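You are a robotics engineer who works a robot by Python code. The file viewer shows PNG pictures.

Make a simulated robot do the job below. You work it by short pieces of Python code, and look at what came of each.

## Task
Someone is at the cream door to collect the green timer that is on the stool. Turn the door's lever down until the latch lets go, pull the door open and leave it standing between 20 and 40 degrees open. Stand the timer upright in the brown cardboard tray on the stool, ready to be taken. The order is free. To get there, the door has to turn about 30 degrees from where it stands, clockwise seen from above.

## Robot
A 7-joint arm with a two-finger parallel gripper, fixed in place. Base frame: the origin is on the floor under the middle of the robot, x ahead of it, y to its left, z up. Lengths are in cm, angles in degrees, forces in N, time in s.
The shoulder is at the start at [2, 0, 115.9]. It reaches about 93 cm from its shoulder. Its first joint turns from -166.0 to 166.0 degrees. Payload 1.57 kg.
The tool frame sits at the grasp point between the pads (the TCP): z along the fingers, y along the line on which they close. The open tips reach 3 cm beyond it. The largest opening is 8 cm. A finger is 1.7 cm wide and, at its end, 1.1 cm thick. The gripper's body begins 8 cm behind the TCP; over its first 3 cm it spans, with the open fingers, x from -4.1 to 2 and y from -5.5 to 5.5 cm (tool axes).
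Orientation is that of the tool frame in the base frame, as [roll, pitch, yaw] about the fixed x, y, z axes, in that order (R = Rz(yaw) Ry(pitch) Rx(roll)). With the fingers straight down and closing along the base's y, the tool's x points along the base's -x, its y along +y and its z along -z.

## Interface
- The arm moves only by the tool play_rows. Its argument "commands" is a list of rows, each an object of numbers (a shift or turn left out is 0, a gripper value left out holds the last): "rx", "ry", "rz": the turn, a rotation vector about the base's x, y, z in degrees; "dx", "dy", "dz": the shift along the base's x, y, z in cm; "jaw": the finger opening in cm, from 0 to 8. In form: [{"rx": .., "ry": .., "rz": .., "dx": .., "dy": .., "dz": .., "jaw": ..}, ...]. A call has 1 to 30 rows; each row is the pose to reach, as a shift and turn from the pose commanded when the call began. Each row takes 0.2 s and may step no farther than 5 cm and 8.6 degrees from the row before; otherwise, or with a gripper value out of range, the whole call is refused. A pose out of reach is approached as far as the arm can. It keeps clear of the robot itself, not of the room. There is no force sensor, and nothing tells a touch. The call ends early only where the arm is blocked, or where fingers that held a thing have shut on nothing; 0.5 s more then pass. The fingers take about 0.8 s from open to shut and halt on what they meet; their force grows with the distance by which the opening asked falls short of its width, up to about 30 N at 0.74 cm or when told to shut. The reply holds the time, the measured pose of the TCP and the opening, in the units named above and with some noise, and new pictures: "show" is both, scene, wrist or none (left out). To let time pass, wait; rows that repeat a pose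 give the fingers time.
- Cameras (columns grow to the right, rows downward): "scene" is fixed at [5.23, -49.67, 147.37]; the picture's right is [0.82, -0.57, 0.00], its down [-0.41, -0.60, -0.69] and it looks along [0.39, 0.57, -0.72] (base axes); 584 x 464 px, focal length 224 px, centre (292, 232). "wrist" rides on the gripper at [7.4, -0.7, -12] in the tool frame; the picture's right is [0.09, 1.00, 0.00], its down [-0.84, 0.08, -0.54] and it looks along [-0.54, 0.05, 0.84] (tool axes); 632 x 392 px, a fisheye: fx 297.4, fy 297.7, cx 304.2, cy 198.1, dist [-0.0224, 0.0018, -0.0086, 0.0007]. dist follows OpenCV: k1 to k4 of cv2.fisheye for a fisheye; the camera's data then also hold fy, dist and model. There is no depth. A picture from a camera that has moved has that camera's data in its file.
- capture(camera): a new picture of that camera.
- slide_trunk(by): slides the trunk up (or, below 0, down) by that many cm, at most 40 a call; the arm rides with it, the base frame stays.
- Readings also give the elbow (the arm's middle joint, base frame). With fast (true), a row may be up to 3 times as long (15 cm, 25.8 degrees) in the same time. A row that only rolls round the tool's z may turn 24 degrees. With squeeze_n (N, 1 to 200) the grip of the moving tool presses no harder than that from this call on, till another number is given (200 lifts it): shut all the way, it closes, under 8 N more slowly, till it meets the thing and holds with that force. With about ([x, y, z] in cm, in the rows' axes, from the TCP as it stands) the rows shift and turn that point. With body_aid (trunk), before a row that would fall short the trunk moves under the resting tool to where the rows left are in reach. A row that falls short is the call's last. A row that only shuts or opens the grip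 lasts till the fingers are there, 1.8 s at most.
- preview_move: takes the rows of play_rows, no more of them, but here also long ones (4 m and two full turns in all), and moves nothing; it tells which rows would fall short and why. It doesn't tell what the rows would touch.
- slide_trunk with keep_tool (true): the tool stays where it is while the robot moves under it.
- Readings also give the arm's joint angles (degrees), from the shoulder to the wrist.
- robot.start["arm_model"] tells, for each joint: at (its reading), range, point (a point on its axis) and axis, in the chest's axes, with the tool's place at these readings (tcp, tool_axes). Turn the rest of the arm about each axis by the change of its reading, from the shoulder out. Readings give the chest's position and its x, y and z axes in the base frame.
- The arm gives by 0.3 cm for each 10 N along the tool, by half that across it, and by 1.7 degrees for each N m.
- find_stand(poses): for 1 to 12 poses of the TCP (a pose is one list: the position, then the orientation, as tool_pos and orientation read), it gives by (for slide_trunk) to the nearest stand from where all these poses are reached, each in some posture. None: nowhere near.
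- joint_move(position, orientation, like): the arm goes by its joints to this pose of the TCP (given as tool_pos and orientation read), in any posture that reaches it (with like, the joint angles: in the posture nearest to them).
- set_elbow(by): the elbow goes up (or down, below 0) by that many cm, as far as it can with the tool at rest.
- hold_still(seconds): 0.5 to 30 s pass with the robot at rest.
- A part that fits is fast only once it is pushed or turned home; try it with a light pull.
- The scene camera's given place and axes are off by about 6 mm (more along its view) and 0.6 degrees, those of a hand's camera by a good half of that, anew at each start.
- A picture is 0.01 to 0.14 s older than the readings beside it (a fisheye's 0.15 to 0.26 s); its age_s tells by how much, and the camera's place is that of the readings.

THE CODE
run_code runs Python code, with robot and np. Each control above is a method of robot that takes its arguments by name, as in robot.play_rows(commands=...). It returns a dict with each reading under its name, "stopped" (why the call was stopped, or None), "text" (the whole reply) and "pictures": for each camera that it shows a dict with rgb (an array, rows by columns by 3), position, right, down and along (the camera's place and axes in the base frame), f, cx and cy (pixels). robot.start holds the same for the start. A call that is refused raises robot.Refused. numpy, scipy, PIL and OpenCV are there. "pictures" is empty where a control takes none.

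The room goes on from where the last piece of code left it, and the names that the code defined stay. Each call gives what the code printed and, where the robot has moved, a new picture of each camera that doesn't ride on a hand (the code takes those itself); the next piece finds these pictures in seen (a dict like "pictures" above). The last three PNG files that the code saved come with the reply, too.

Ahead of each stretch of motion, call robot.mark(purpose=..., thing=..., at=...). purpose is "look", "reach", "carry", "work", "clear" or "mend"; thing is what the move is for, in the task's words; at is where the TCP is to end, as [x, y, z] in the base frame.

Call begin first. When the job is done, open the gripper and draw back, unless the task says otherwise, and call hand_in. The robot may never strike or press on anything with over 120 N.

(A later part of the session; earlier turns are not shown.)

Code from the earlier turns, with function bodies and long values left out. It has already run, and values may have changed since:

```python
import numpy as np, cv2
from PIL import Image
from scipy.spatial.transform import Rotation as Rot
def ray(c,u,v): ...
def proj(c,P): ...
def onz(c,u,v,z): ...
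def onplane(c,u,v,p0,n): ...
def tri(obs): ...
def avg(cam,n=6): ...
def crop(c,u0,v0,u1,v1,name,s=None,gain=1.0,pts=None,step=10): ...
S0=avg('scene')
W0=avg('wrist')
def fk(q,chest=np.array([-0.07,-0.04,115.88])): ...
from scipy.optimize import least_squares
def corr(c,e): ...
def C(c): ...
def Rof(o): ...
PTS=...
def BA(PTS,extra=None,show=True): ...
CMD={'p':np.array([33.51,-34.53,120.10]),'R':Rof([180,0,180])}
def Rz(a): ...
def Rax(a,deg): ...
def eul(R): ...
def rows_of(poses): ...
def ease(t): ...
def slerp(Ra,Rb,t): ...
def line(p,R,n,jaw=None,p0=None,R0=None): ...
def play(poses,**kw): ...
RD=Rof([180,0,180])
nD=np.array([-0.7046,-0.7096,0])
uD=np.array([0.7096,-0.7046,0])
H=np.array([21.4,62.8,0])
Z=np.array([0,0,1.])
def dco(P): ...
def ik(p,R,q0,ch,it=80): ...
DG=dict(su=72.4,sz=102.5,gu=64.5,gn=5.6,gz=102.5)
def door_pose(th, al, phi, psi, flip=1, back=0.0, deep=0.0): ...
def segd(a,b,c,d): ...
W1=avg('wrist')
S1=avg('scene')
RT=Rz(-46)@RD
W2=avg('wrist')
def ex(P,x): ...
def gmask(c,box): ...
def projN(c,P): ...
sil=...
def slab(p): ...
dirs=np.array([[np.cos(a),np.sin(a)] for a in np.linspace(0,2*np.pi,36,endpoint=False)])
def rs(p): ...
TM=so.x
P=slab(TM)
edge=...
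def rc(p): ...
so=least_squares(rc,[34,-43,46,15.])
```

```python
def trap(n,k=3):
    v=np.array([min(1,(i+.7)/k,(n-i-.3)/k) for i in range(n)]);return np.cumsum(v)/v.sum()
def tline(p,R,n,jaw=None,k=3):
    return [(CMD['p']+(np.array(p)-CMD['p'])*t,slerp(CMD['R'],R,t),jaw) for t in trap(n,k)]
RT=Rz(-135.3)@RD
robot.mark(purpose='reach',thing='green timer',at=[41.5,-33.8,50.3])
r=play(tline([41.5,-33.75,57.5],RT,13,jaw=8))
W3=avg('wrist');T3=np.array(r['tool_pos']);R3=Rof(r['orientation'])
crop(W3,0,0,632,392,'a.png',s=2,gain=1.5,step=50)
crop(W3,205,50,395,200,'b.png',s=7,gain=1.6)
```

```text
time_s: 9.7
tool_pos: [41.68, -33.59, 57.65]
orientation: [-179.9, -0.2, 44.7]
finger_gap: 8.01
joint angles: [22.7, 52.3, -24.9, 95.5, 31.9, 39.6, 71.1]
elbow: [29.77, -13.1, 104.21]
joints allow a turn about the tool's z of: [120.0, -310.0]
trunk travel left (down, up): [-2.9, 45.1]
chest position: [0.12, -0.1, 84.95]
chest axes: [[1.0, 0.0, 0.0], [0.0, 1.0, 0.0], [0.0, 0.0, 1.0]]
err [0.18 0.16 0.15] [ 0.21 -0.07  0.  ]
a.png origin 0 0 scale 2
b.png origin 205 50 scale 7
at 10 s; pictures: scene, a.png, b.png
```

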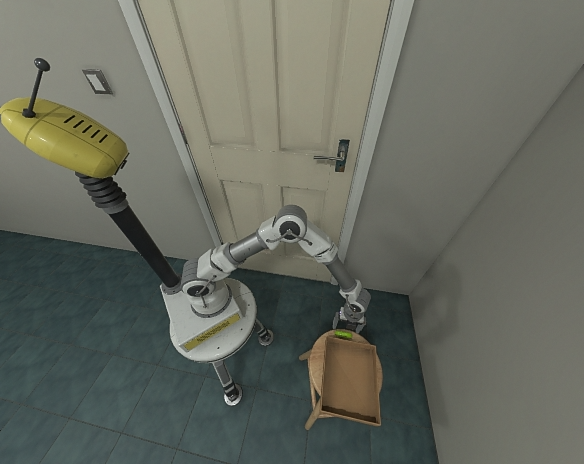

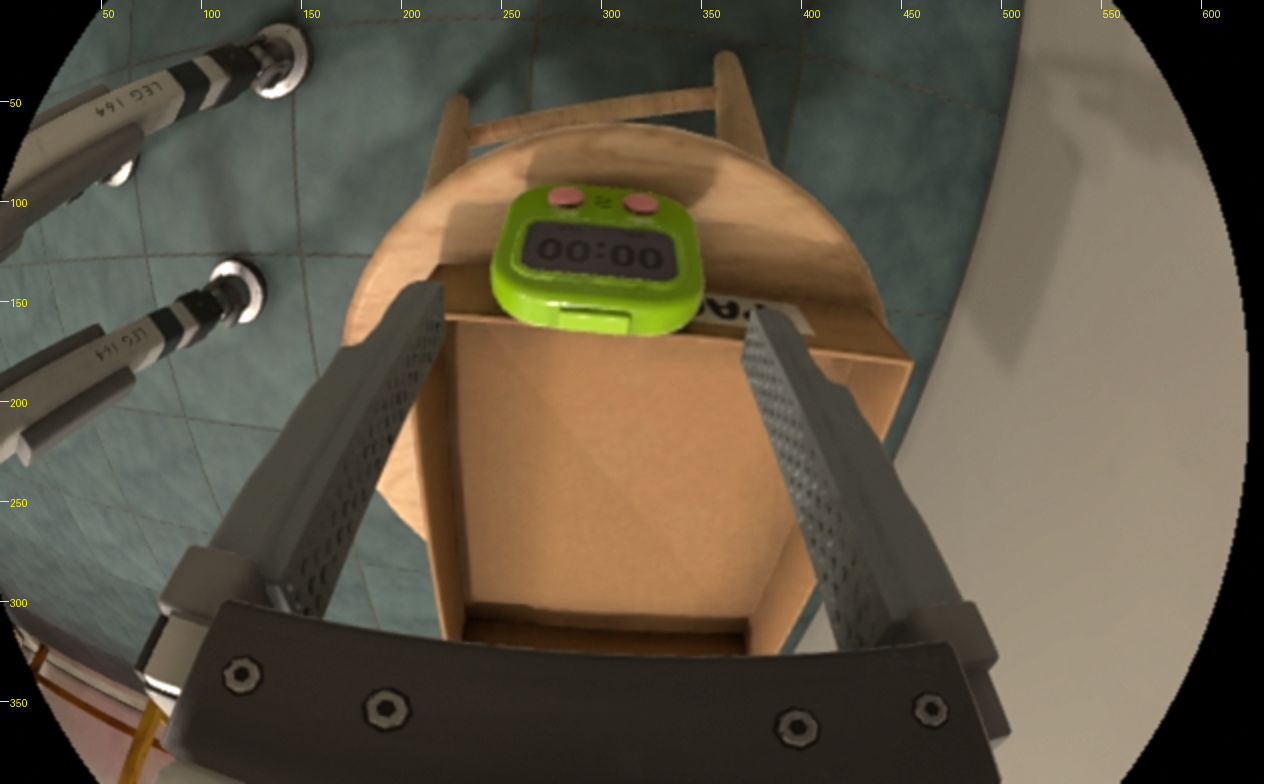

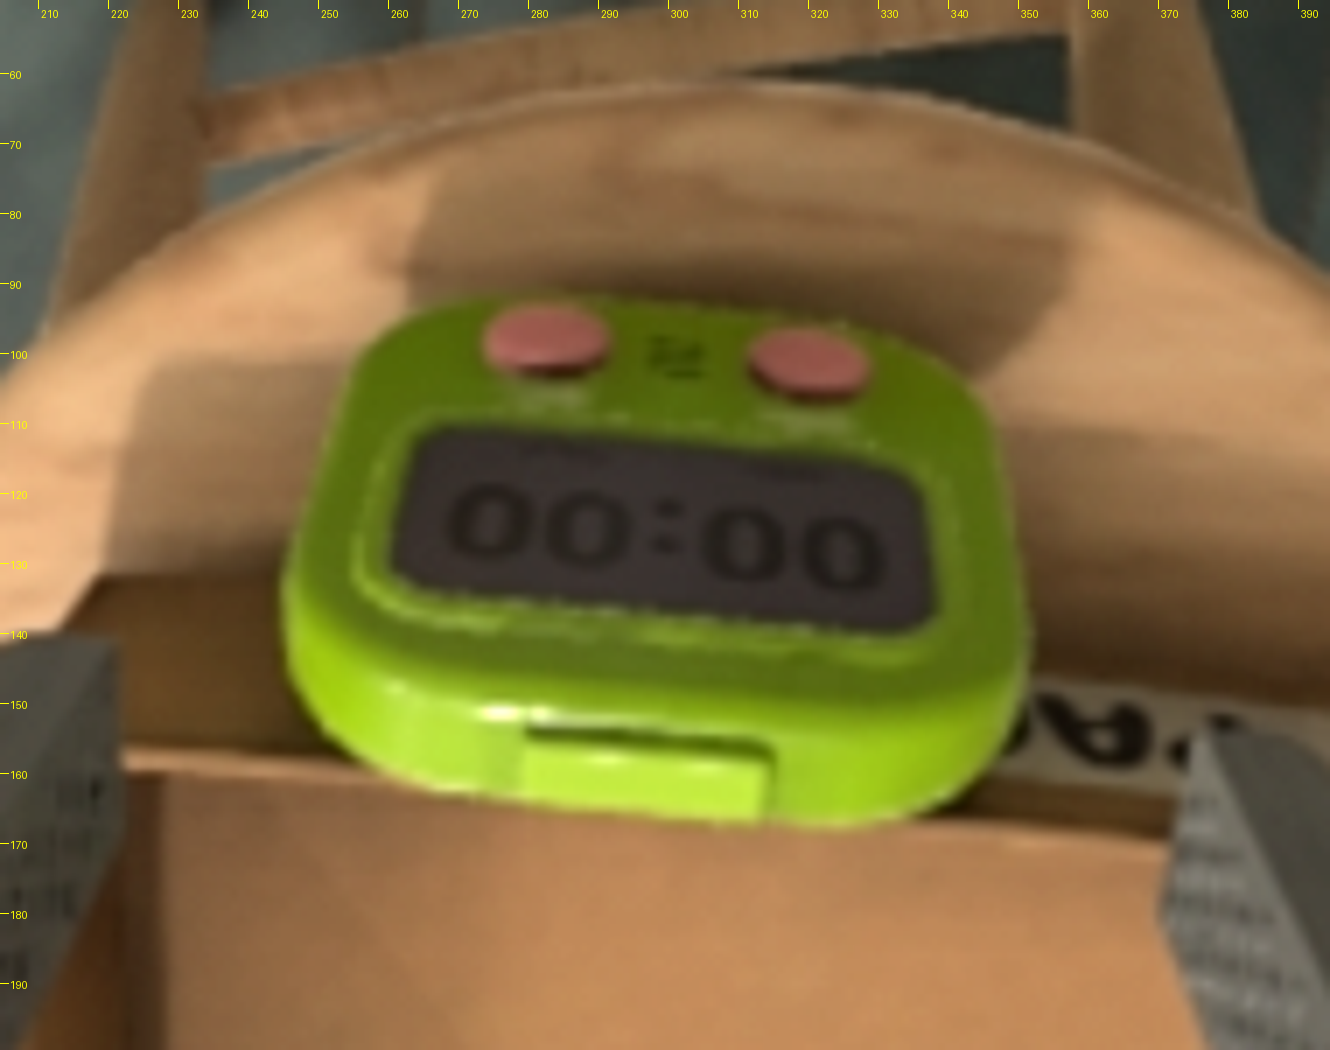

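```python
PTS['trayB']['o'].append((W3,456.5,180.3,.8))
PTS['btnL']=dict(o=[(W2,330.2,91.5,1),(W3,282.6,97.5,.7)])
PTS['btnR']=dict(o=[(W2,327,119.5,1),(W3,320.3,100.7,.7)])
PTS['tabL']=dict(o=[(W2,306.7,109,.8),(W3,279.3,155.5,.8)])
PTS['tabR']=dict(o=[(W2,304.5,134,.8),(W3,314.3,158.7,.8)])
PTS['foot']['o'].append((W3,136.5,31.5,2))
def fing(x):
    r=[]
    c=corr(W3,x[6:12])
    for (a,b),xx in [(((221,141),(376,153.5)),.85),(((222.3,169),(370,180.5)),-.85)]:
        ya=[(R3.T@(onplane(c,*uv,T3+R3@[0,0,3],R3[:,2])-T3))[1] for uv in(a,b)]
        r.append(np.mean(ya)/.1)
    return r
def ex(P,x): return [(P['trayA'][2]-P[k][2])/.05 for k in('trayB','trayC','trayD')]+fing(x)
X=BA(PTS,ex)
for uv in [(221,141),(376,153.5),(222.3,169),(370,180.5)]: print(R3.T@(onplane(C(W3),*uv,T3+R3@[0,0,3],R3[:,2])-T3))
sil=sil[:4]+[(W3,gmask(W3,(235,85,360,175)))]
so=least_squares(rs,TM);print(so.x,np.sqrt(np.mean(so.fun**2)));TM=so.x
P=slab(TM);print(P.min(0),P.max(0)); Pt=(P-T3)@R3;print(Pt.min(0),Pt.max(0),R3.T@(TM[:3]-T3))
edge=edge[:4]+[(W3,[(310,61),(250,72.5),(210,99),(380,80),(172,165),(442,168)])]
so=least_squares(rc,[34,-43,46,15.]);print('stool',so.x,so.fun)
nT=np.cross(X['trayB']-X['trayA'],Z);nT/=np.linalg.norm(nT)
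print('tray foot',onplane(C(W3),230,131.8,X['trayA'],nT),onplane(C(W3),380,147,X['trayA'],nT), 'gap',(TM[:3]-X['trayA'])@nT)
crop(C(W3),205,50,395,200,'b.png',s=6,gain=1.6,pts=list(P))
```

```text
cost 29.09866134686031 {'s': array([ 0.15, -0.13, -0.7 ,  0.  , -0.42,  0.27]), 'w': array([ 0.33,  0.09,  0.61, -0.31,  0.3 ,  0.07])}
trayA [ 35.03 -30.31  50.  ] [0.08 0.06 0.31] [(-0.2, -0.1), (1.8, 1.2), (0.6, 0.9), (-0.8, 0.1)]
trayB [ 49.02 -44.57  50.03] [0.07 0.1  0.31] [(0.6, 0.2), (0.1, 0.3), (-0.5, -0.5), (0.0, -0.1), (-0.2, -0.9)]
trayC [ 31.28 -62.06  50.  ] [0.13 0.16 0.31] [(0.2, 0.2), (0.2, -0.7), (0.4, -0.7), (0.4, 0.9)]
corner [117.06 -31.82   0.01] [0.42 0.33 0.1 ] [(-0.8, 0.1), (-1.1, 0.9), (-0.7, 0.5), (0.4, -1.6)]
foot [18.2   0.17  1.96] [0.3  0.39 0.82] [(0.4, 0.2), (0.4, -0.1), (0.1, 0.4)]
tip [ 60.    15.47 102.86] [1.58 2.3  1.41] [(-0.1, 0.2), (0.0, 0.1)]
elbow [ 67.06   6.72 103.73] [4.25 4.26 3.03] [(-0.2, 0.3), (-0.0, 0.4)]
key [70.84 10.26 98.31] [3.3  3.35 2.55] [(0.0, -0.0), (-0.0, -0.0)]
plBL [68.77 10.96 95.61] [3.46 3.7  2.98] [(0.1, -0.2), (-0.0, -0.1)]
plTL [ 68.35  10.62 109.93] [2.47 2.63 1.44] [(0.4, -0.3), (0.2, -0.6)]
pan1 [29.68 51.97 84.22] [0.43 2.47 1.47] [(-0.0, 0.1), (0.0, 0.0)]
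pan2 [70.41 16.33 23.42] [1.03 1.15 2.01] [(-0.6, 0.5), (-0.0, 0.1), (-0.1, 0.4)]
hb [21.37 63.56  0.29] [0.46 0.6  0.4 ] [(-0.1, -0.2), (0.1, 0.2)]
pan3 [53.51 32.   81.75] [0.42 0.72 0.49] [(-0.1, -0.5), (-0.3, 0.3), (-0.7, -0.8)]
traybotC [ 31.5  -60.76  46.22] [0.16 0.24 0.45] [(0.5, 0.1), (0.5, -0.2), (-0.3, 0.8), (0.0, 0.8)]
trayD [ 17.39 -47.74  49.99] [0.18 0.15 0.32] [(-0.4, 0.1), (0.0, -0.8)]
btnL [ 41.71 -31.52  47.13] [0.06 0.06 0.42] [(0.0, -0.0), (0.0, 0.0)]
btnR [ 43.71 -33.53  47.13] [0.06 0.07 0.43] [(-0.1, 0.1), (-0.0, -0.0)]
tabL [ 40.33 -33.33  52.76] [0.05 0.05 0.34] [(0.2, -0.3), (0.2, 0.2)]
tabR [ 41.81 -34.84  52.75] [0.05 0.06 0.34] [(-0.1, 0.2), (-0.1, -0.1)]
[ 0.74 -4.26  3.  ]
[0.75 4.15 3.  ]
[-0.97 -4.24  3.  ]
[-0.95  4.16  3.  ]
[ 41.58 -33.66  48.82 -44.93  16.05   6.92   7.38   1.4    1.83] 0.8073783237299617
[ 38.42 -36.82  45.15] [ 44.74 -30.5   52.5 ]
[-1.78 -3.46  5.15] [ 1.47  3.46 12.5 ] [-0.15 -0.    8.83]
stool [ 35.5  -42.24  44.36  14.58] [-0.39 -0.28  0.24  0.67 -2.14 -3.02  0.08 -0.28  0.04  1.67  1.36 -0.1
 -0.03 -0.6   0.55  0.06  0.57 -0.21  0.62  0.    1.04  1.52  0.25 -0.08
  0.58  0.16  1.28  1.36  0.24 -0.14  0.97 -2.07]
tray foot [ 35.74 -31.03  44.95] [ 45.05 -40.52  45.35] gap -2.3284810615996894
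b.png origin 205 50 scale 6
at 10 s; pictures: b.png
```

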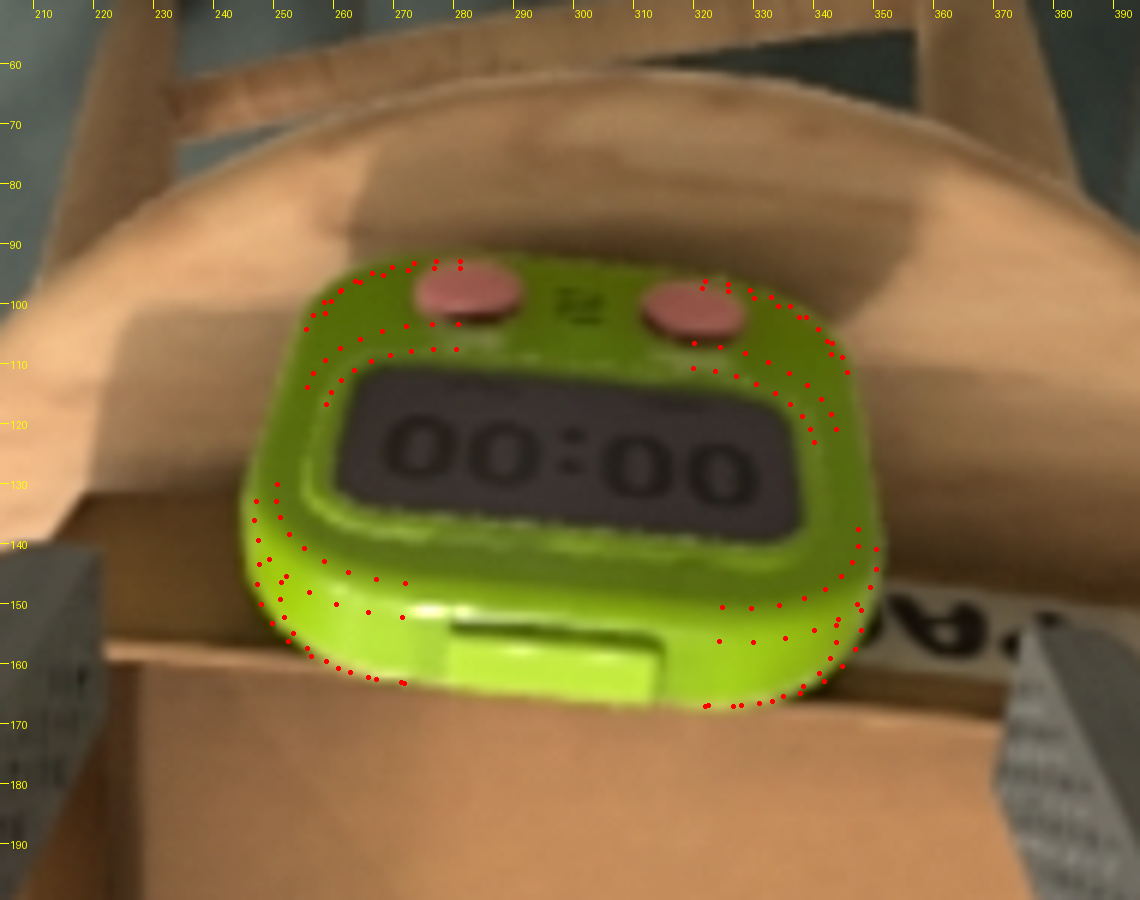

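```python
robot.mark(purpose='reach',thing='green timer',at=[41.4,-33.85,50.0])
ps=line([41.4,-33.85,50.0],RT,6,jaw=8)
ps.append((ps[-1][0],RT,0))
r=play(ps,squeeze_n=15)
W4=avg('wrist',4);T4=np.array(r['tool_pos']);R4=Rof(r['orientation'])
crop(C(W4),0,0,632,392,'a.png',s=2,gain=1.5,step=50,pts=list(slab(TM)[::3]))
```

```text
time_s: 12.2
tool_pos: [41.49, -33.61, 50.01]
orientation: [-179.9, -0.1, 44.9]
finger_gap: 7.08
joint angles: [25.8, 61.2, -20.9, 92.3, 35.1, 33.3, 68.7]
elbow: [30.89, -15.69, 99.54]
joints allow a turn about the tool's z of: [120.0, -310.0]
trunk travel left (down, up): [-2.9, 45.1]
chest position: [0.12, -0.1, 84.95]
chest axes: [[1.0, 0.0, 0.0], [0.0, 1.0, 0.0], [0.0, 0.0, 1.0]]
err [0.09 0.24 0.01] [ 0.14 -0.    0.2 ]
a.png origin 0 0 scale 2
at 12 s; pictures: scene, a.png
```

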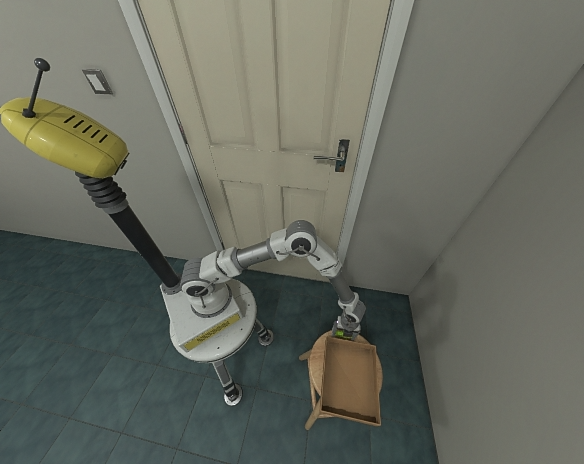

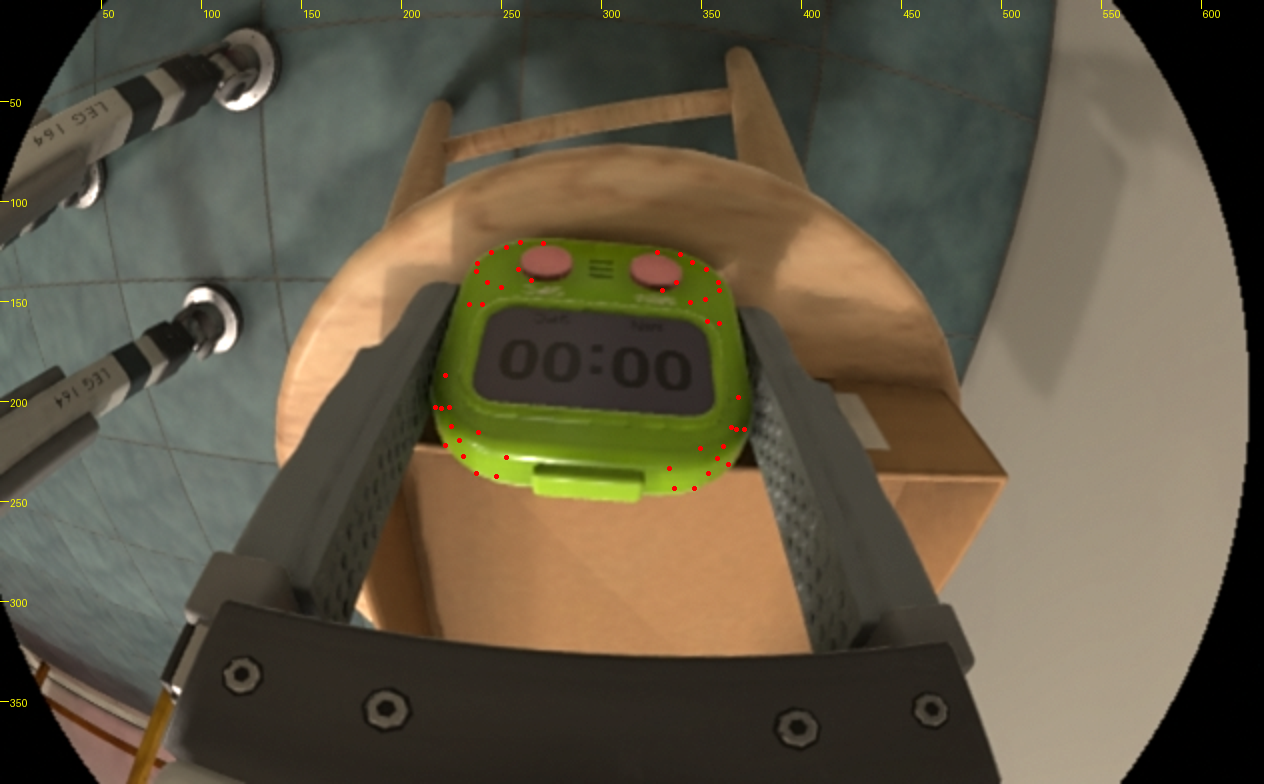

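```python
cA,cB,cC,cD=[X[k] for k in('trayA','trayB','trayC','trayD')];cen=(cA+cB+cC+cD)/4;print(cen)
e1=(cB-cA)/np.linalg.norm(cB-cA);e2=(cD-cA)/np.linalg.norm(cD-cA)
print('wall',(onz(C(W2),289,70,50)-onz(C(W2),285.3,70,50))@e2)
inner=[cA+.3*(e1+e2),cB+.3*(-e1+e2),cC-.3*(e1+e2),cD+.3*(e1-e2)]
pts=[]
for z in (45.45,):
    for i in range(4):
        for t in np.linspace(0,1,8): 
            p=inner[i]*(1-t)+inner[(i+1)%4]*t;pts.append([p[0],p[1],z])
crop(C(W2),45,15,305,245,'a.png',s=5,gain=1.6,pts=pts)
crop(C(W3),190,130,470,340,'b.png',s=5,gain=1.5,pts=pts)
```

```text
[ 33.18 -46.17  50.01]
wall -0.30248040245280083
a.png origin 45 15 scale 5
b.png origin 190 130 scale 5
at 12 s; pictures: a.png, b.png
```

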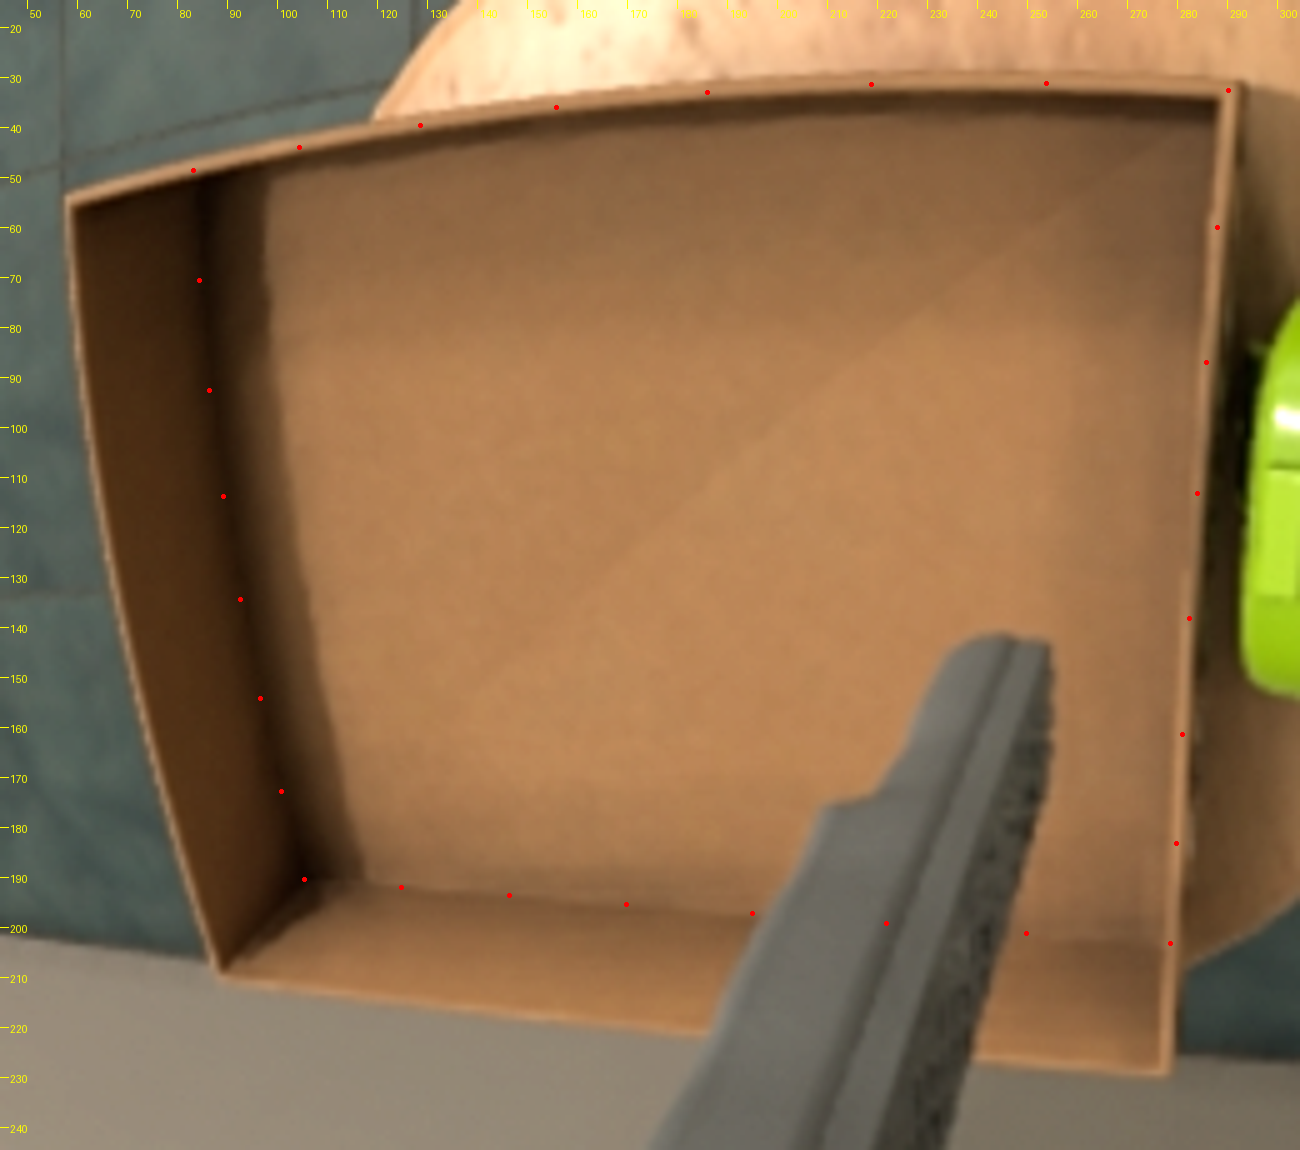

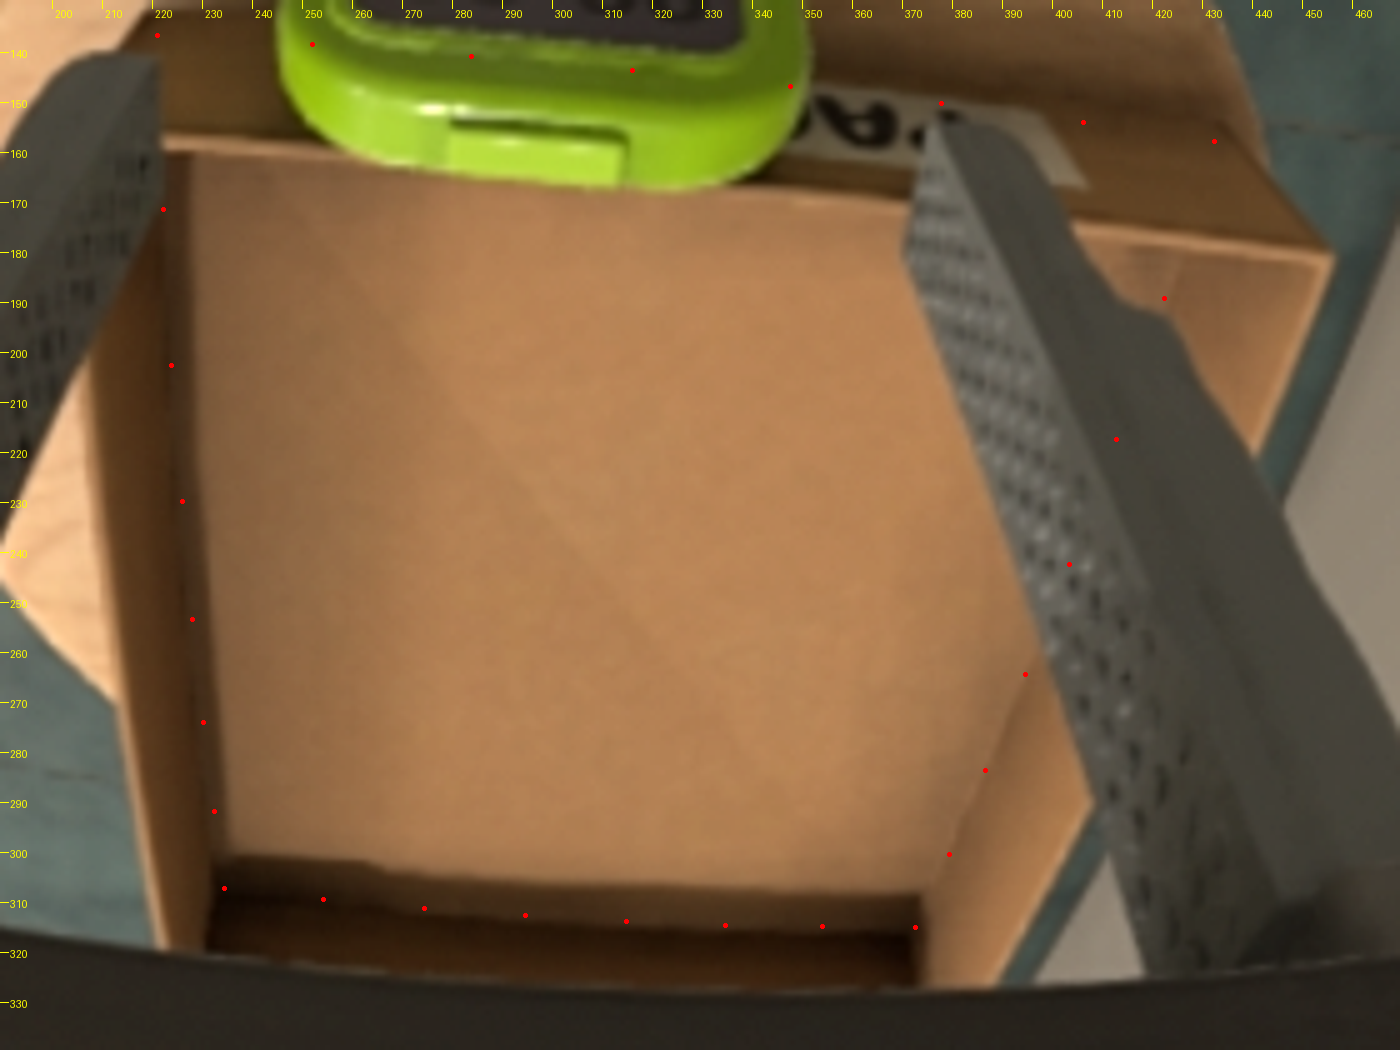

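```python
robot.mark(purpose='carry',thing='green timer',at=[34.2,-45.2,50.3])
a=CMD['p'].copy();b=np.array([34.2,-45.2,50.3])
prof=[(-.003,50.5),(-.015,52.0),(-.025,54.2),(-.02,56.4),(.08,58.0),(.27,58.6),(.5,58.5),(.72,57.8),(.89,56.3),(.98,54.4),(1,52.6),(1,51.4),(1,50.7),(1,50.3)]
ps=[(np.r_[(a+(b-a)*t)[:2],z],RT,None) for t,z in prof]
print(robot.preview_move(commands=rows_of(ps))['text'])
r=play(ps)
W5=avg('wrist',4);T5=np.array(r['tool_pos']);R5=Rof(r['orientation'])
crop(C(W5),0,0,632,392,'a.png',s=2,gain=1.5,step=50,pts=list(((slab(TM)-T4)@R4@R5.T+T5)[::3])+[cA,cB,cC,cD])
```

```text
every row is in reach
time_s: 15.3
tool_pos: [34.25, -45.12, 50.45]
orientation: [-179.9, -0.2, 44.6]
finger_gap: 7.07
joint angles: [40.1, 64.4, -22.2, 83.4, 33.1, 39.0, 58.3]
elbow: [27.18, -22.88, 97.56]
joints allow a turn about the tool's z of: [130.0, -290.0]
trunk travel left (down, up): [-2.9, 45.1]
chest position: [0.12, -0.1, 84.95]
chest axes: [[1.0, 0.0, 0.0], [0.0, 1.0, -0.0001], [0.0, 0.0001, 1.0]]
err [0.05 0.08 0.15] [ 0.21 -0.07 -0.1 ]
a.png origin 0 0 scale 2
at 15 s; pictures: scene, a.png
```

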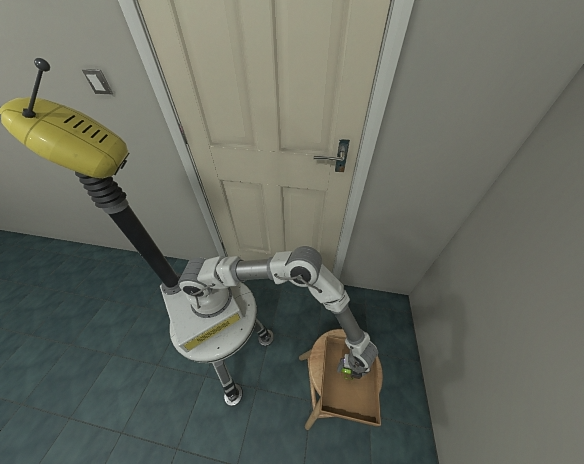

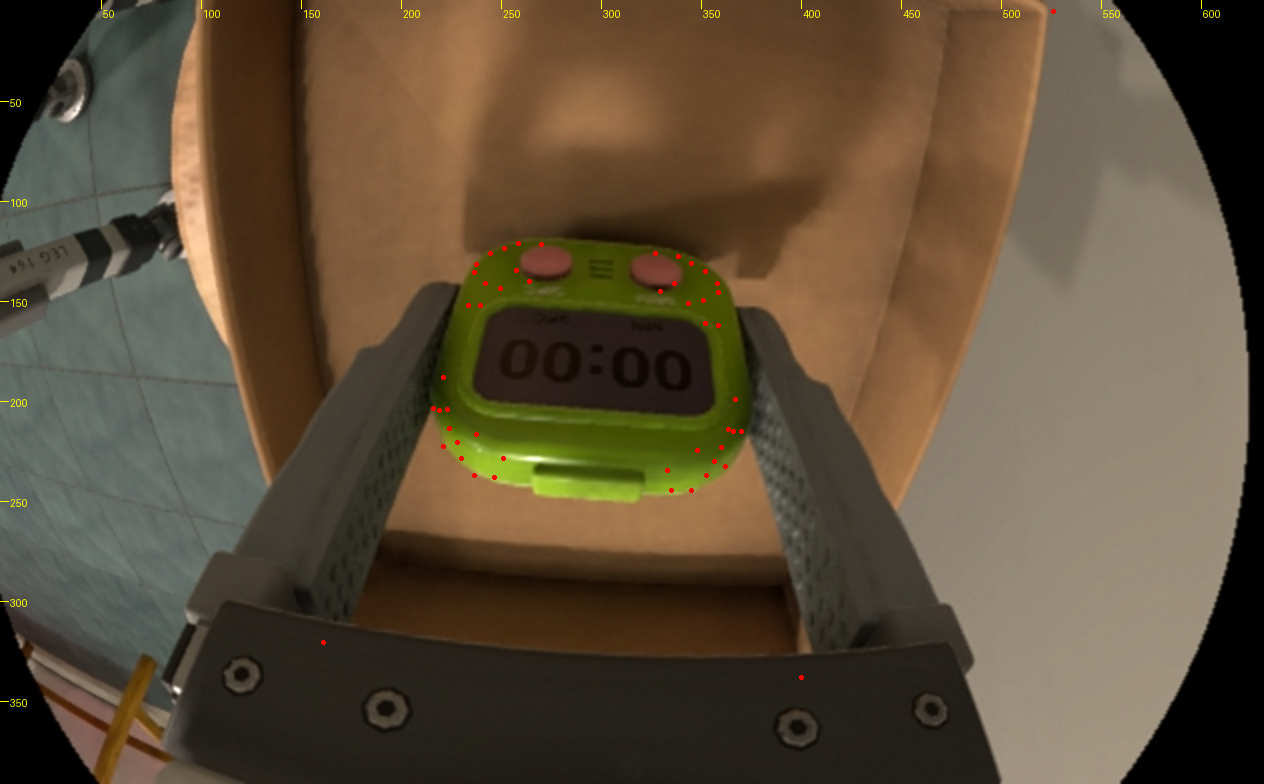

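```python
robot.mark(purpose='clear',thing='green timer',at=[34.2,-45.2,61])
b2=np.array([34.2,-45.2,50.17])
ps=[(b2,RT,None),(b2,RT,8)]+line([34.2,-45.2,61],RT,6,jaw=8,p0=b2)
r=play(ps)
W6=avg('wrist',4);q6=np.array(r['joint angles'])
crop(C(W6),0,0,632,392,'a.png',s=2,gain=1.5,step=50,pts=list(((slab(TM)-T4)@R4@R5.T+T5)[::3])+[cA,cB,cC,cD])
```

```text
time_s: 17.4
tool_pos: [34.33, -45.26, 61.12]
orientation: [180.0, -0.2, 44.8]
finger_gap: 8.02
joint angles: [36.9, 52.6, -26.8, 86.8, 29.2, 47.8, 60.7]
elbow: [25.14, -19.74, 104.26]
joints allow a turn about the tool's z of: [130.0, -290.0]
trunk travel left (down, up): [-2.9, 45.1]
chest position: [0.12, -0.1, 84.95]
chest axes: [[1.0, 0.0, 0.0], [0.0, 1.0, 0.0], [0.0, 0.0, 1.0]]
err [ 0.13 -0.06  0.12] [ 0.14 -0.14  0.1 ]
a.png origin 0 0 scale 2
at 17 s; pictures: scene, a.png
```

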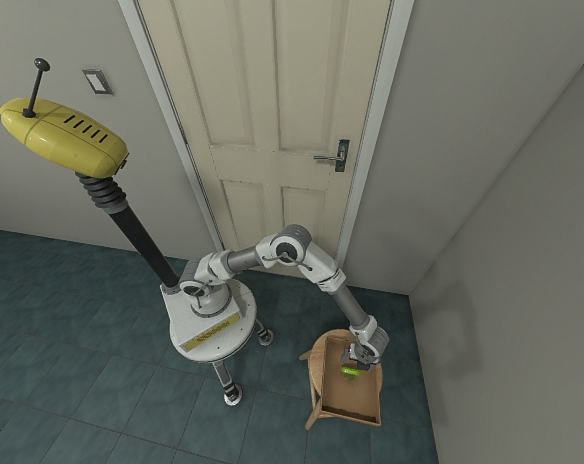

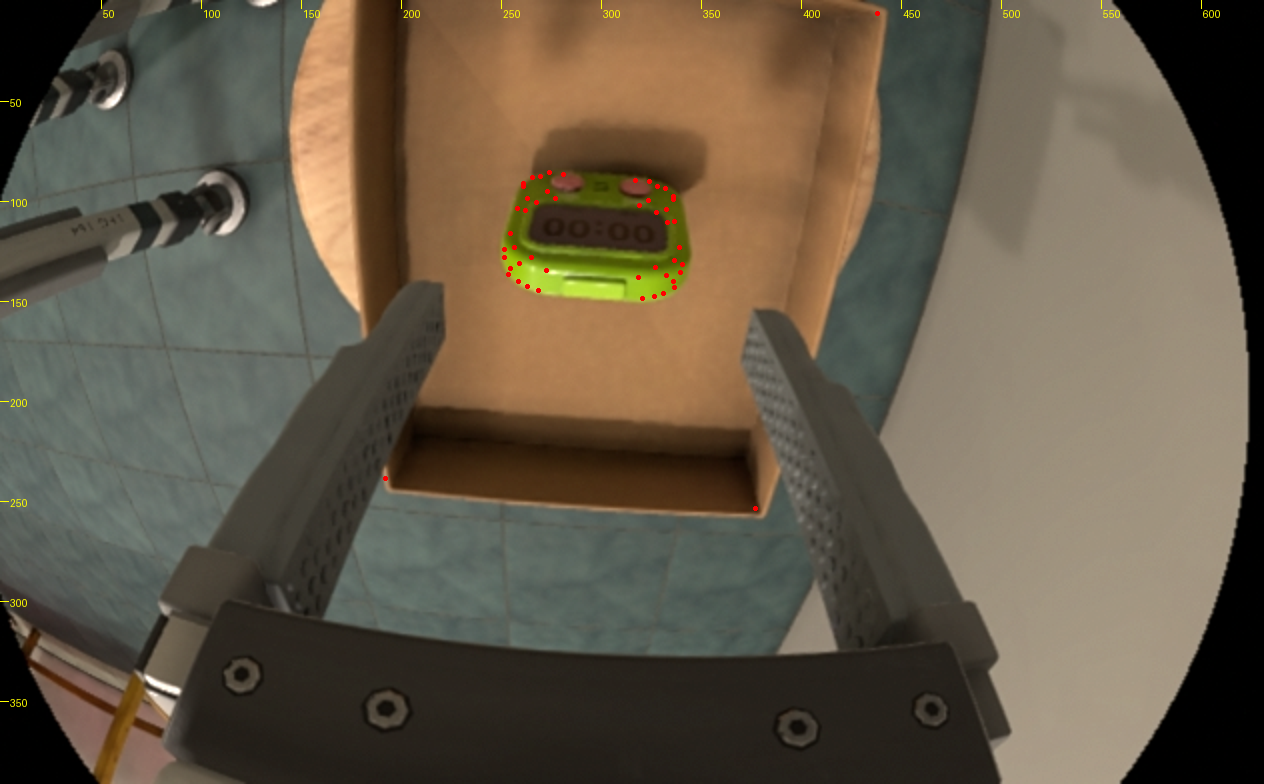

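```python
S3=avg('scene',8)
A=np.concatenate([S1['rgb'][320:435,300:395],S3['rgb'][320:435,300:395],np.clip(128+2*(S3['rgb'].astype(int)-S1['rgb'])[320:435,300:395],0,255).astype(np.uint8)],1)
Image.fromarray(A).resize((A.shape[1]*5,A.shape[0]*5),Image.BICUBIC).save('a.png')
fl=[onz(C(c),*uv,0.3) for c,l in [(S0,[(250,269.5),(290,275.5),(329,281.5)]),(W0,[(385,141.5),(440,101),(498,61.5)]),(W1,[(408,166.5),(470,122),(535,76)])] for uv in l]
for p in fl: print(p,dco(p))
print(dco(X['hb']),dco(X['pan3']),dco(X['corner']))
for nm,off in [('key',.8),('elbow',5.8),('tip',5.3)]:
    print(nm,off,[dco(onplane(C(c),u,v,H+nD*off,nD)) for c,u,v,_ in PTS[nm]['o']])
print('spindle base',dco(onplane(C(S0),341.7,152.2,H+nD*.8,nD)))
PHI,PSI=35,0
pp,RP=door_pose(0,0,PHI,PSI,1,11)
seq=[(pp,RP,4.5)]+[door_pose(th,al,PHI,PSI,1,bk)+(None,) for th,al,bk in [(0,0,0),(0,20,0),(0,42,0),(4,42,0),(8,20,0),(12,0,0),(20,0,0),(25,0,0),(30,0,0),(30,0,8)]]
print(pp,eul(RP),np.degrees(Rot.from_matrix(RP@CMD['R'].T).magnitude()))
print(robot.preview_move(commands=rows_of(seq))['text'])
ch=np.array([.12,-.1,84.95]);q=q6.copy()
for p,R,_ in tline(pp,RP,6)+seq[1:]:
    q,e=ik(p,R,q,ch);t,_,pts,_=fk(q,ch);print(q.round(),round(e,1),'elbow',pts[3].round(),'wrist',pts[5].round())
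```

```text
[33.52 52.03  0.3 ] [16.19 -0.9   0.3 ]
[56.3  29.54  0.3 ] [48.2  -0.99  0.3 ]
[77.43  8.51  0.3 ] [78.01 -0.95  0.3 ]
[75.68  9.89  0.3 ] [75.8  -0.71  0.3 ]
[50.5 33.7  0.3] [41.16  0.14  0.3 ]
[22.02 62.7   0.3 ] [ 0.51 -0.36  0.3 ]
[73.28 11.48  0.3 ] [72.97 -0.13  0.3 ]
[50.33 33.62  0.3 ] [41.09  0.32  0.3 ]
[22.37 62.42  0.3 ] [ 0.95 -0.41  0.3 ]
[-0.55 -0.52  0.29] [44.49 -0.77 81.75] [134.55  -0.26   0.01]
key 0.8 [array([72.17,  0.8 , 97.39]), array([72.08,  0.8 , 97.44])]
elbow 5.8 [array([ 72.07,   5.8 , 102.89]), array([ 71.85,   5.8 , 102.77])]
tip 5.3 [array([ 60.68,   5.3 , 102.37]), array([ 60.52,   5.3 , 102.29])]
spindle base [ 72.04   0.8  103.12]
[ 56.87   6.99 108.81] [125.    0.  135.2] 102.71567236261461
every row is in reach
[ 35.  45. -24.  95.  30.  45.  55.] 0.0 elbow [ 24. -17. 108.] wrist [ 34. -42.  87.]
[ 32.  29. -18. 107.  31.  42.  45.] 0.0 elbow [ 19. -12. 115.] wrist [ 34. -34.  94.]
[ 28.  10.  -8. 112.  37.  46.  34.] 0.0 elbow [ 11.  -5. 120.] wrist [ 35. -23. 104.]
[ 22.   3.   1. 104.  45.  53.  26.] 0.0 elbow [  7.  -2. 121.] wrist [ 38. -14. 114.]
[17.  5.  6. 92. 48. 56. 22.] 0.0 elbow [  9.  -2. 120.] wrist [ 42.  -8. 119.]
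[15.  8.  8. 86. 49. 58. 21.] 0.0 elbow [ 10.  -2. 120.] wrist [ 44.  -6. 122.]
[ 9. 18. 12. 83. 47. 45. 23.] 0.0 elbow [ 16.  -2. 118.] wrist [ 50.   0. 115.]
[ 8. 14. 14. 94. 48. 27.  4.] 0.0 elbow [ 14.  -1. 119.] wrist [ 47.   3. 112.]
[ 32.  19.  47. 103.  68.  -0. -41.] 0.0 elbow [ 15.  -5. 118.] wrist [ 46.   5. 107.]
[ 55.  18.  71. 111.  64.  -6. -38.] 0.0 elbow [ 12.  -8. 119.] wrist [ 41.   3. 107.]
[ 52.   1.  53. 110.  54.  23.   0.] 0.0 elbow [  6.  -1. 121.] wrist [ 39.   0. 112.]
[ 58.  -6.  47. 109.  60.  45.  15.] 0.0 elbow [  4.   2. 121.] wrist [ 37.  -4. 115.]
[ 62. -25.  35. 122.  69.  57.  10.] 0.0 elbow [ -2.  12. 119.] wrist [ 27.  -6. 115.]
[ 61. -34.  26. 129.  68.  63.  10.] 0.0 elbow [ -5.  16. 117.] wrist [ 21.  -6. 115.]
[ 61. -43.  17. 134.  64.  68.  13.] 0.0 elbow [ -8.  20. 114.] wrist [ 15.  -6. 115.]
[ 60. -46.   4. 129.  55.  80.  16.] 0.0 elbow [-10.  20. 112.] wrist [  9.  -7. 120.]
at 17 s; pictures: scene, a.png
```

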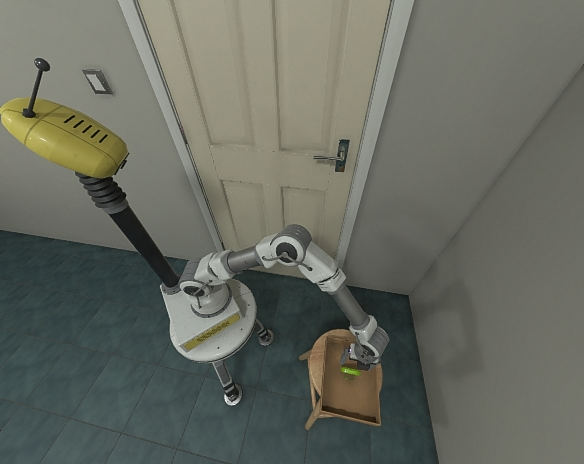

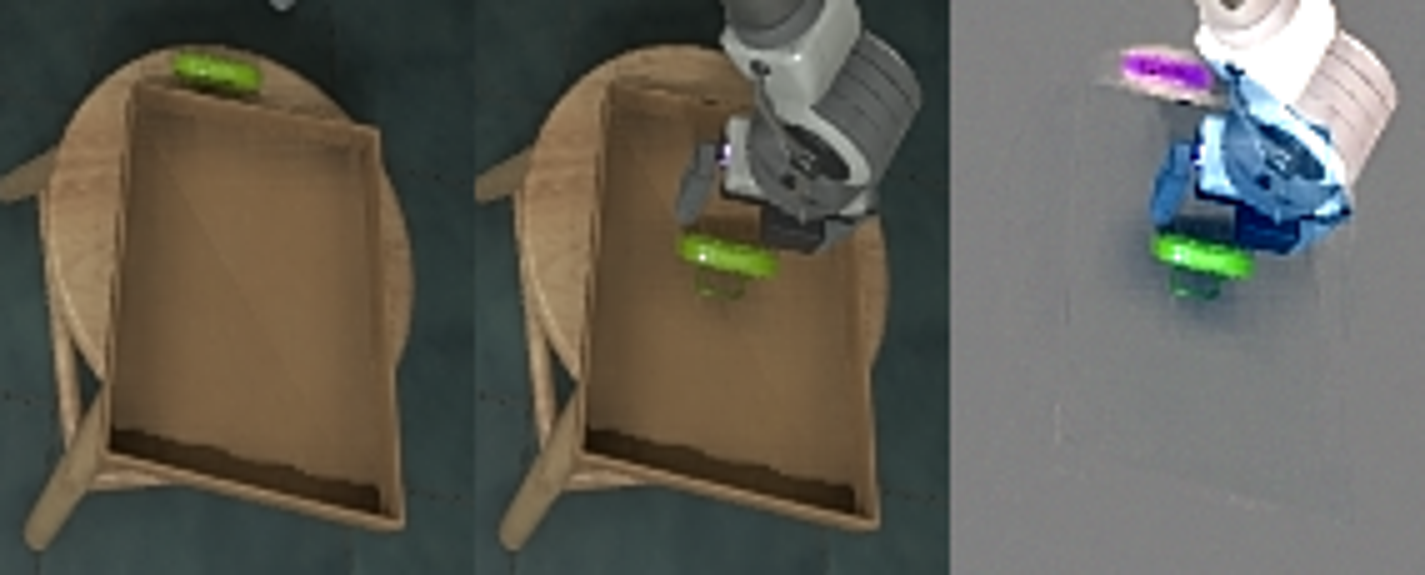

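```python
H=np.array([21.6,63.0,0]);DG.update(su=72.1,sz=102.75,gu=64.3,gn=5.6,gz=102.7)
for PHI,PSI in [(42,10),(45,0),(35,15)]:
    pp,RP=door_pose(0,0,PHI,PSI,1,10)
    seq=[(pp,RP,4.5)]+[door_pose(th,al,PHI,PSI,1,bk)+(None,) for th,al,bk in [(0,0,0),(0,20,0),(0,45,0),(4,45,0),(8,20,0),(12,0,0),(20,0,0),(25,0,0),(30,0,0),(30,0,8)]]
    print(PHI,PSI,pp,eul(RP),np.degrees(Rot.from_matrix(RP@CMD['R'].T).magnitude()))
    print(robot.preview_move(commands=rows_of(seq))['text'])
    q=q6.copy()
    for i,(p,R,_) in enumerate(tline(pp,RP,6)+seq[1:]):
        q,e=ik(p,R,q,ch);t,_,pts,_=fk(q,ch)
        if i>4:print(q.round(),round(e,1),'elbow',pts[3].round(),'wrist',pts[5].round())
```

```text
42 10 [ 59.36   7.3  109.29] [131.56  -6.67 142.67] 104.02183122246497
every row is in reach
[14. 20.  8. 65. 42. 75. 30.] 0.0 elbow [ 17.  -3. 118.] wrist [ 51.  -7. 124.]
[ 7. 25. 10. 69. 40. 63. 30.] 0.0 elbow [ 20.  -2. 116.] wrist [ 54.  -1. 118.]
[ 3. 19.  9. 81. 34. 45. 19.] 0.0 elbow [ 17.  -0. 118.] wrist [ 51.   3. 115.]
[-1. 16.  8. 94. 25. 19.  8.] 0.0 elbow [ 15.   1. 119.] wrist [ 48.   6. 110.]
[  0.   9.   7. 103.  26.  16.   9.] 0.0 elbow [ 11.   0. 120.] wrist [ 44.   4. 110.]
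[  7.   5.   6. 100.  38.  40.  17.] 0.0 elbow [  9.  -1. 121.] wrist [ 42.  -1. 115.]
[12.  2.  3. 99. 48. 57. 24.] 0.0 elbow [  7.  -1. 121.] wrist [ 40.  -6. 118.]
[ 16. -12.   0. 114.  48.  56.  25.] 0.0 elbow [ -2.   1. 121.] wrist [ 31.  -8. 118.]
[ 18. -22.  -2. 121.  46.  57.  27.] 0.0 elbow [ -8.   3. 120.] wrist [ 24.  -9. 118.]
[ 21. -32.  -4. 127.  42.  59.  31.] 0.0 elbow [-13.   6. 117.] wrist [ 18.  -9. 118.]
[ 23. -36. -10. 120.  37.  73.  34.] 0.0 elbow [-15.   7. 116.] wrist [ 13. -11. 123.]
45 0 [ 58.3    8.7  109.77] [135.    0.  135.2] 98.85494752313136
every row is in reach
[ 6. 13.  4. 72. 34. 66. 36.] 0.0 elbow [ 14.  -1. 119.] wrist [ 47.  -3. 126.]
[ 1. 21.  6. 73. 33. 55. 37.] 0.0 elbow [ 18.  -0. 117.] wrist [ 52.   2. 119.]
[-4. 15.  4. 87. 24. 34. 30.] 0.0 elbow [ 15.   1. 119.] wrist [ 49.   6. 115.]
[-18.  14.  -8. 100.   5.   6.  32.] 0.0 elbow [ 14.   3. 119.] wrist [ 46.   9. 108.]
[-33.   9. -25. 108.  -1.   4.  41.] 0.0 elbow [ 10.   3. 120.] wrist [ 42.   7. 108.]
[-11.   2.  -7. 104.  23.  29.  33.] 0.0 elbow [  7.   0. 121.] wrist [ 40.   3. 115.]
[ -7.  -1. -10. 101.  35.  47.  37.] 0.0 elbow [  5.  -0. 121.] wrist [ 39.  -3. 119.]
[ -5. -16. -11. 115.  27.  44.  45.] 0.0 elbow [ -4.  -1. 120.] wrist [ 30.  -4. 119.]
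[ -1. -26.  -9. 122.  22.  45.  52.] 0.0 elbow [-10.  -1. 119.] wrist [ 24.  -5. 119.]
[  3. -35.  -7. 127.  19.  48.  57.] 0.0 elbow [-16.   1. 116.] wrist [ 18.  -5. 119.]
[  5. -42.  -9. 120.  16.  62.  59.] 0.0 elbow [-19.   1. 114.] wrist [ 12.  -6. 124.]
35 15 [ 59.54   6.28 108.24] [124.07  -8.54 147.58] 109.61740134196981
every row is in reach
[21. 21. 13. 69. 50. 75. 21.] 0.0 elbow [ 18.  -5. 117.] wrist [ 51. -10. 121.]
[13. 26. 15. 71. 49. 63. 21.] 0.0 elbow [ 21.  -4. 116.] wrist [ 55.  -3. 115.]
[11. 21. 15. 81. 44. 48.  7.] 0.0 elbow [ 18.  -2. 117.] wrist [ 52.  -0. 114.]
[ 10.  18.  16.  93.  42.  25. -13.] 0.0 elbow [ 16.  -1. 118.] wrist [ 49.   3. 110.]
[ 14.  11.  18. 102.  47.  23. -16.] 0.0 elbow [ 12.  -2. 120.] wrist [ 45.   1. 110.]
[ 17.   7.  13. 101.  51.  44.   1.] 0.0 elbow [  9.  -2. 120.] wrist [ 43.  -4. 114.]
[ 22.   3.  11. 102.  59.  59.  12.] 0.0 elbow [  7.  -2. 121.] wrist [ 40.  -8. 115.]
[ 27. -11.   6. 117.  61.  61.  11.] 0.0 elbow [ -1.   2. 121.] wrist [ 30. -10. 115.]
[ 30. -21.   3. 124.  60.  63.  12.] 0.0 elbow [ -6.   5. 120.] wrist [ 24. -11. 115.]
[ 33. -31.  -1. 131.  57.  65.  15.] 0.0 elbow [-11.   8. 118.] wrist [ 17. -11. 115.]
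[ 34. -34. -11. 124.  50.  78.  17.] 0.0 elbow [-13.   9. 117.] wrist [ 12. -14. 120.]
at 17 s; pictures: scene
```

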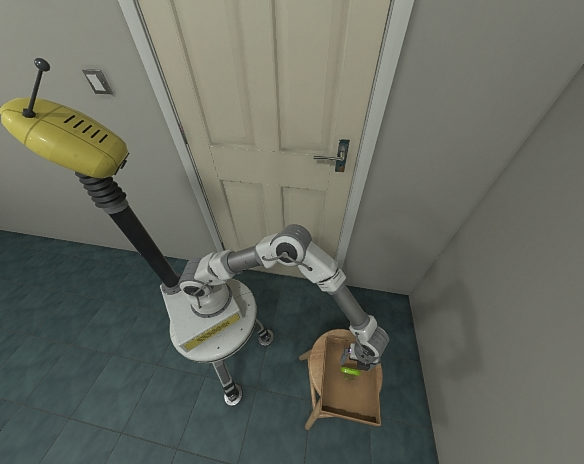

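```python
PHI,PSI=38,12
pp,RP=door_pose(0,0,PHI,PSI,1,10)
robot.mark(purpose='reach',thing="door's lever",at=[float(v) for v in door_pose(0,0,PHI,PSI)[0]])
ps=tline(pp,RP,21,jaw=8,k=4)
pv=robot.preview_move(commands=rows_of(ps))['text'];print(pv)
if 'every row' in pv:
    r=play(ps,squeeze_n=200)
    W7=avg('wrist');T7=np.array(r['tool_pos']);R7=Rof(r['orientation'])
    def dpt(u,n,z): return H+uD*u+nD*n+Z*z
    crop(C(W7),0,0,632,392,'a.png',s=2,gain=1.3,step=50,pts=[dpt(72.1,5.8,102.75),dpt(60.6,5.3,102.5),dpt(72.1,.8,102.75),dpt(72.1,.8,97.3)])
```

```text
every row is in reach
time_s: 22.0
tool_pos: [59.55, 7.01, 108.89]
orientation: [127.4, -7.6, 144.5]
finger_gap: 8.02
joint angles: [16.0, 20.1, 8.6, 67.6, 47.4, 74.4, 25.1]
elbow: [17.19, -3.55, 117.55]
joints allow a turn about the tool's z of: [150.0, -200.0]
trunk travel left (down, up): [-2.9, 45.1]
chest position: [0.12, -0.1, 84.95]
chest axes: [[1.0, 0.0, 0.0], [0.0, 1.0, 0.0], [0.0, 0.0, 1.0]]
err [0.22 0.22 0.17] [ 0.13  0.21 -0.21]
a.png origin 0 0 scale 2
at 22 s; pictures: scene, a.png
```

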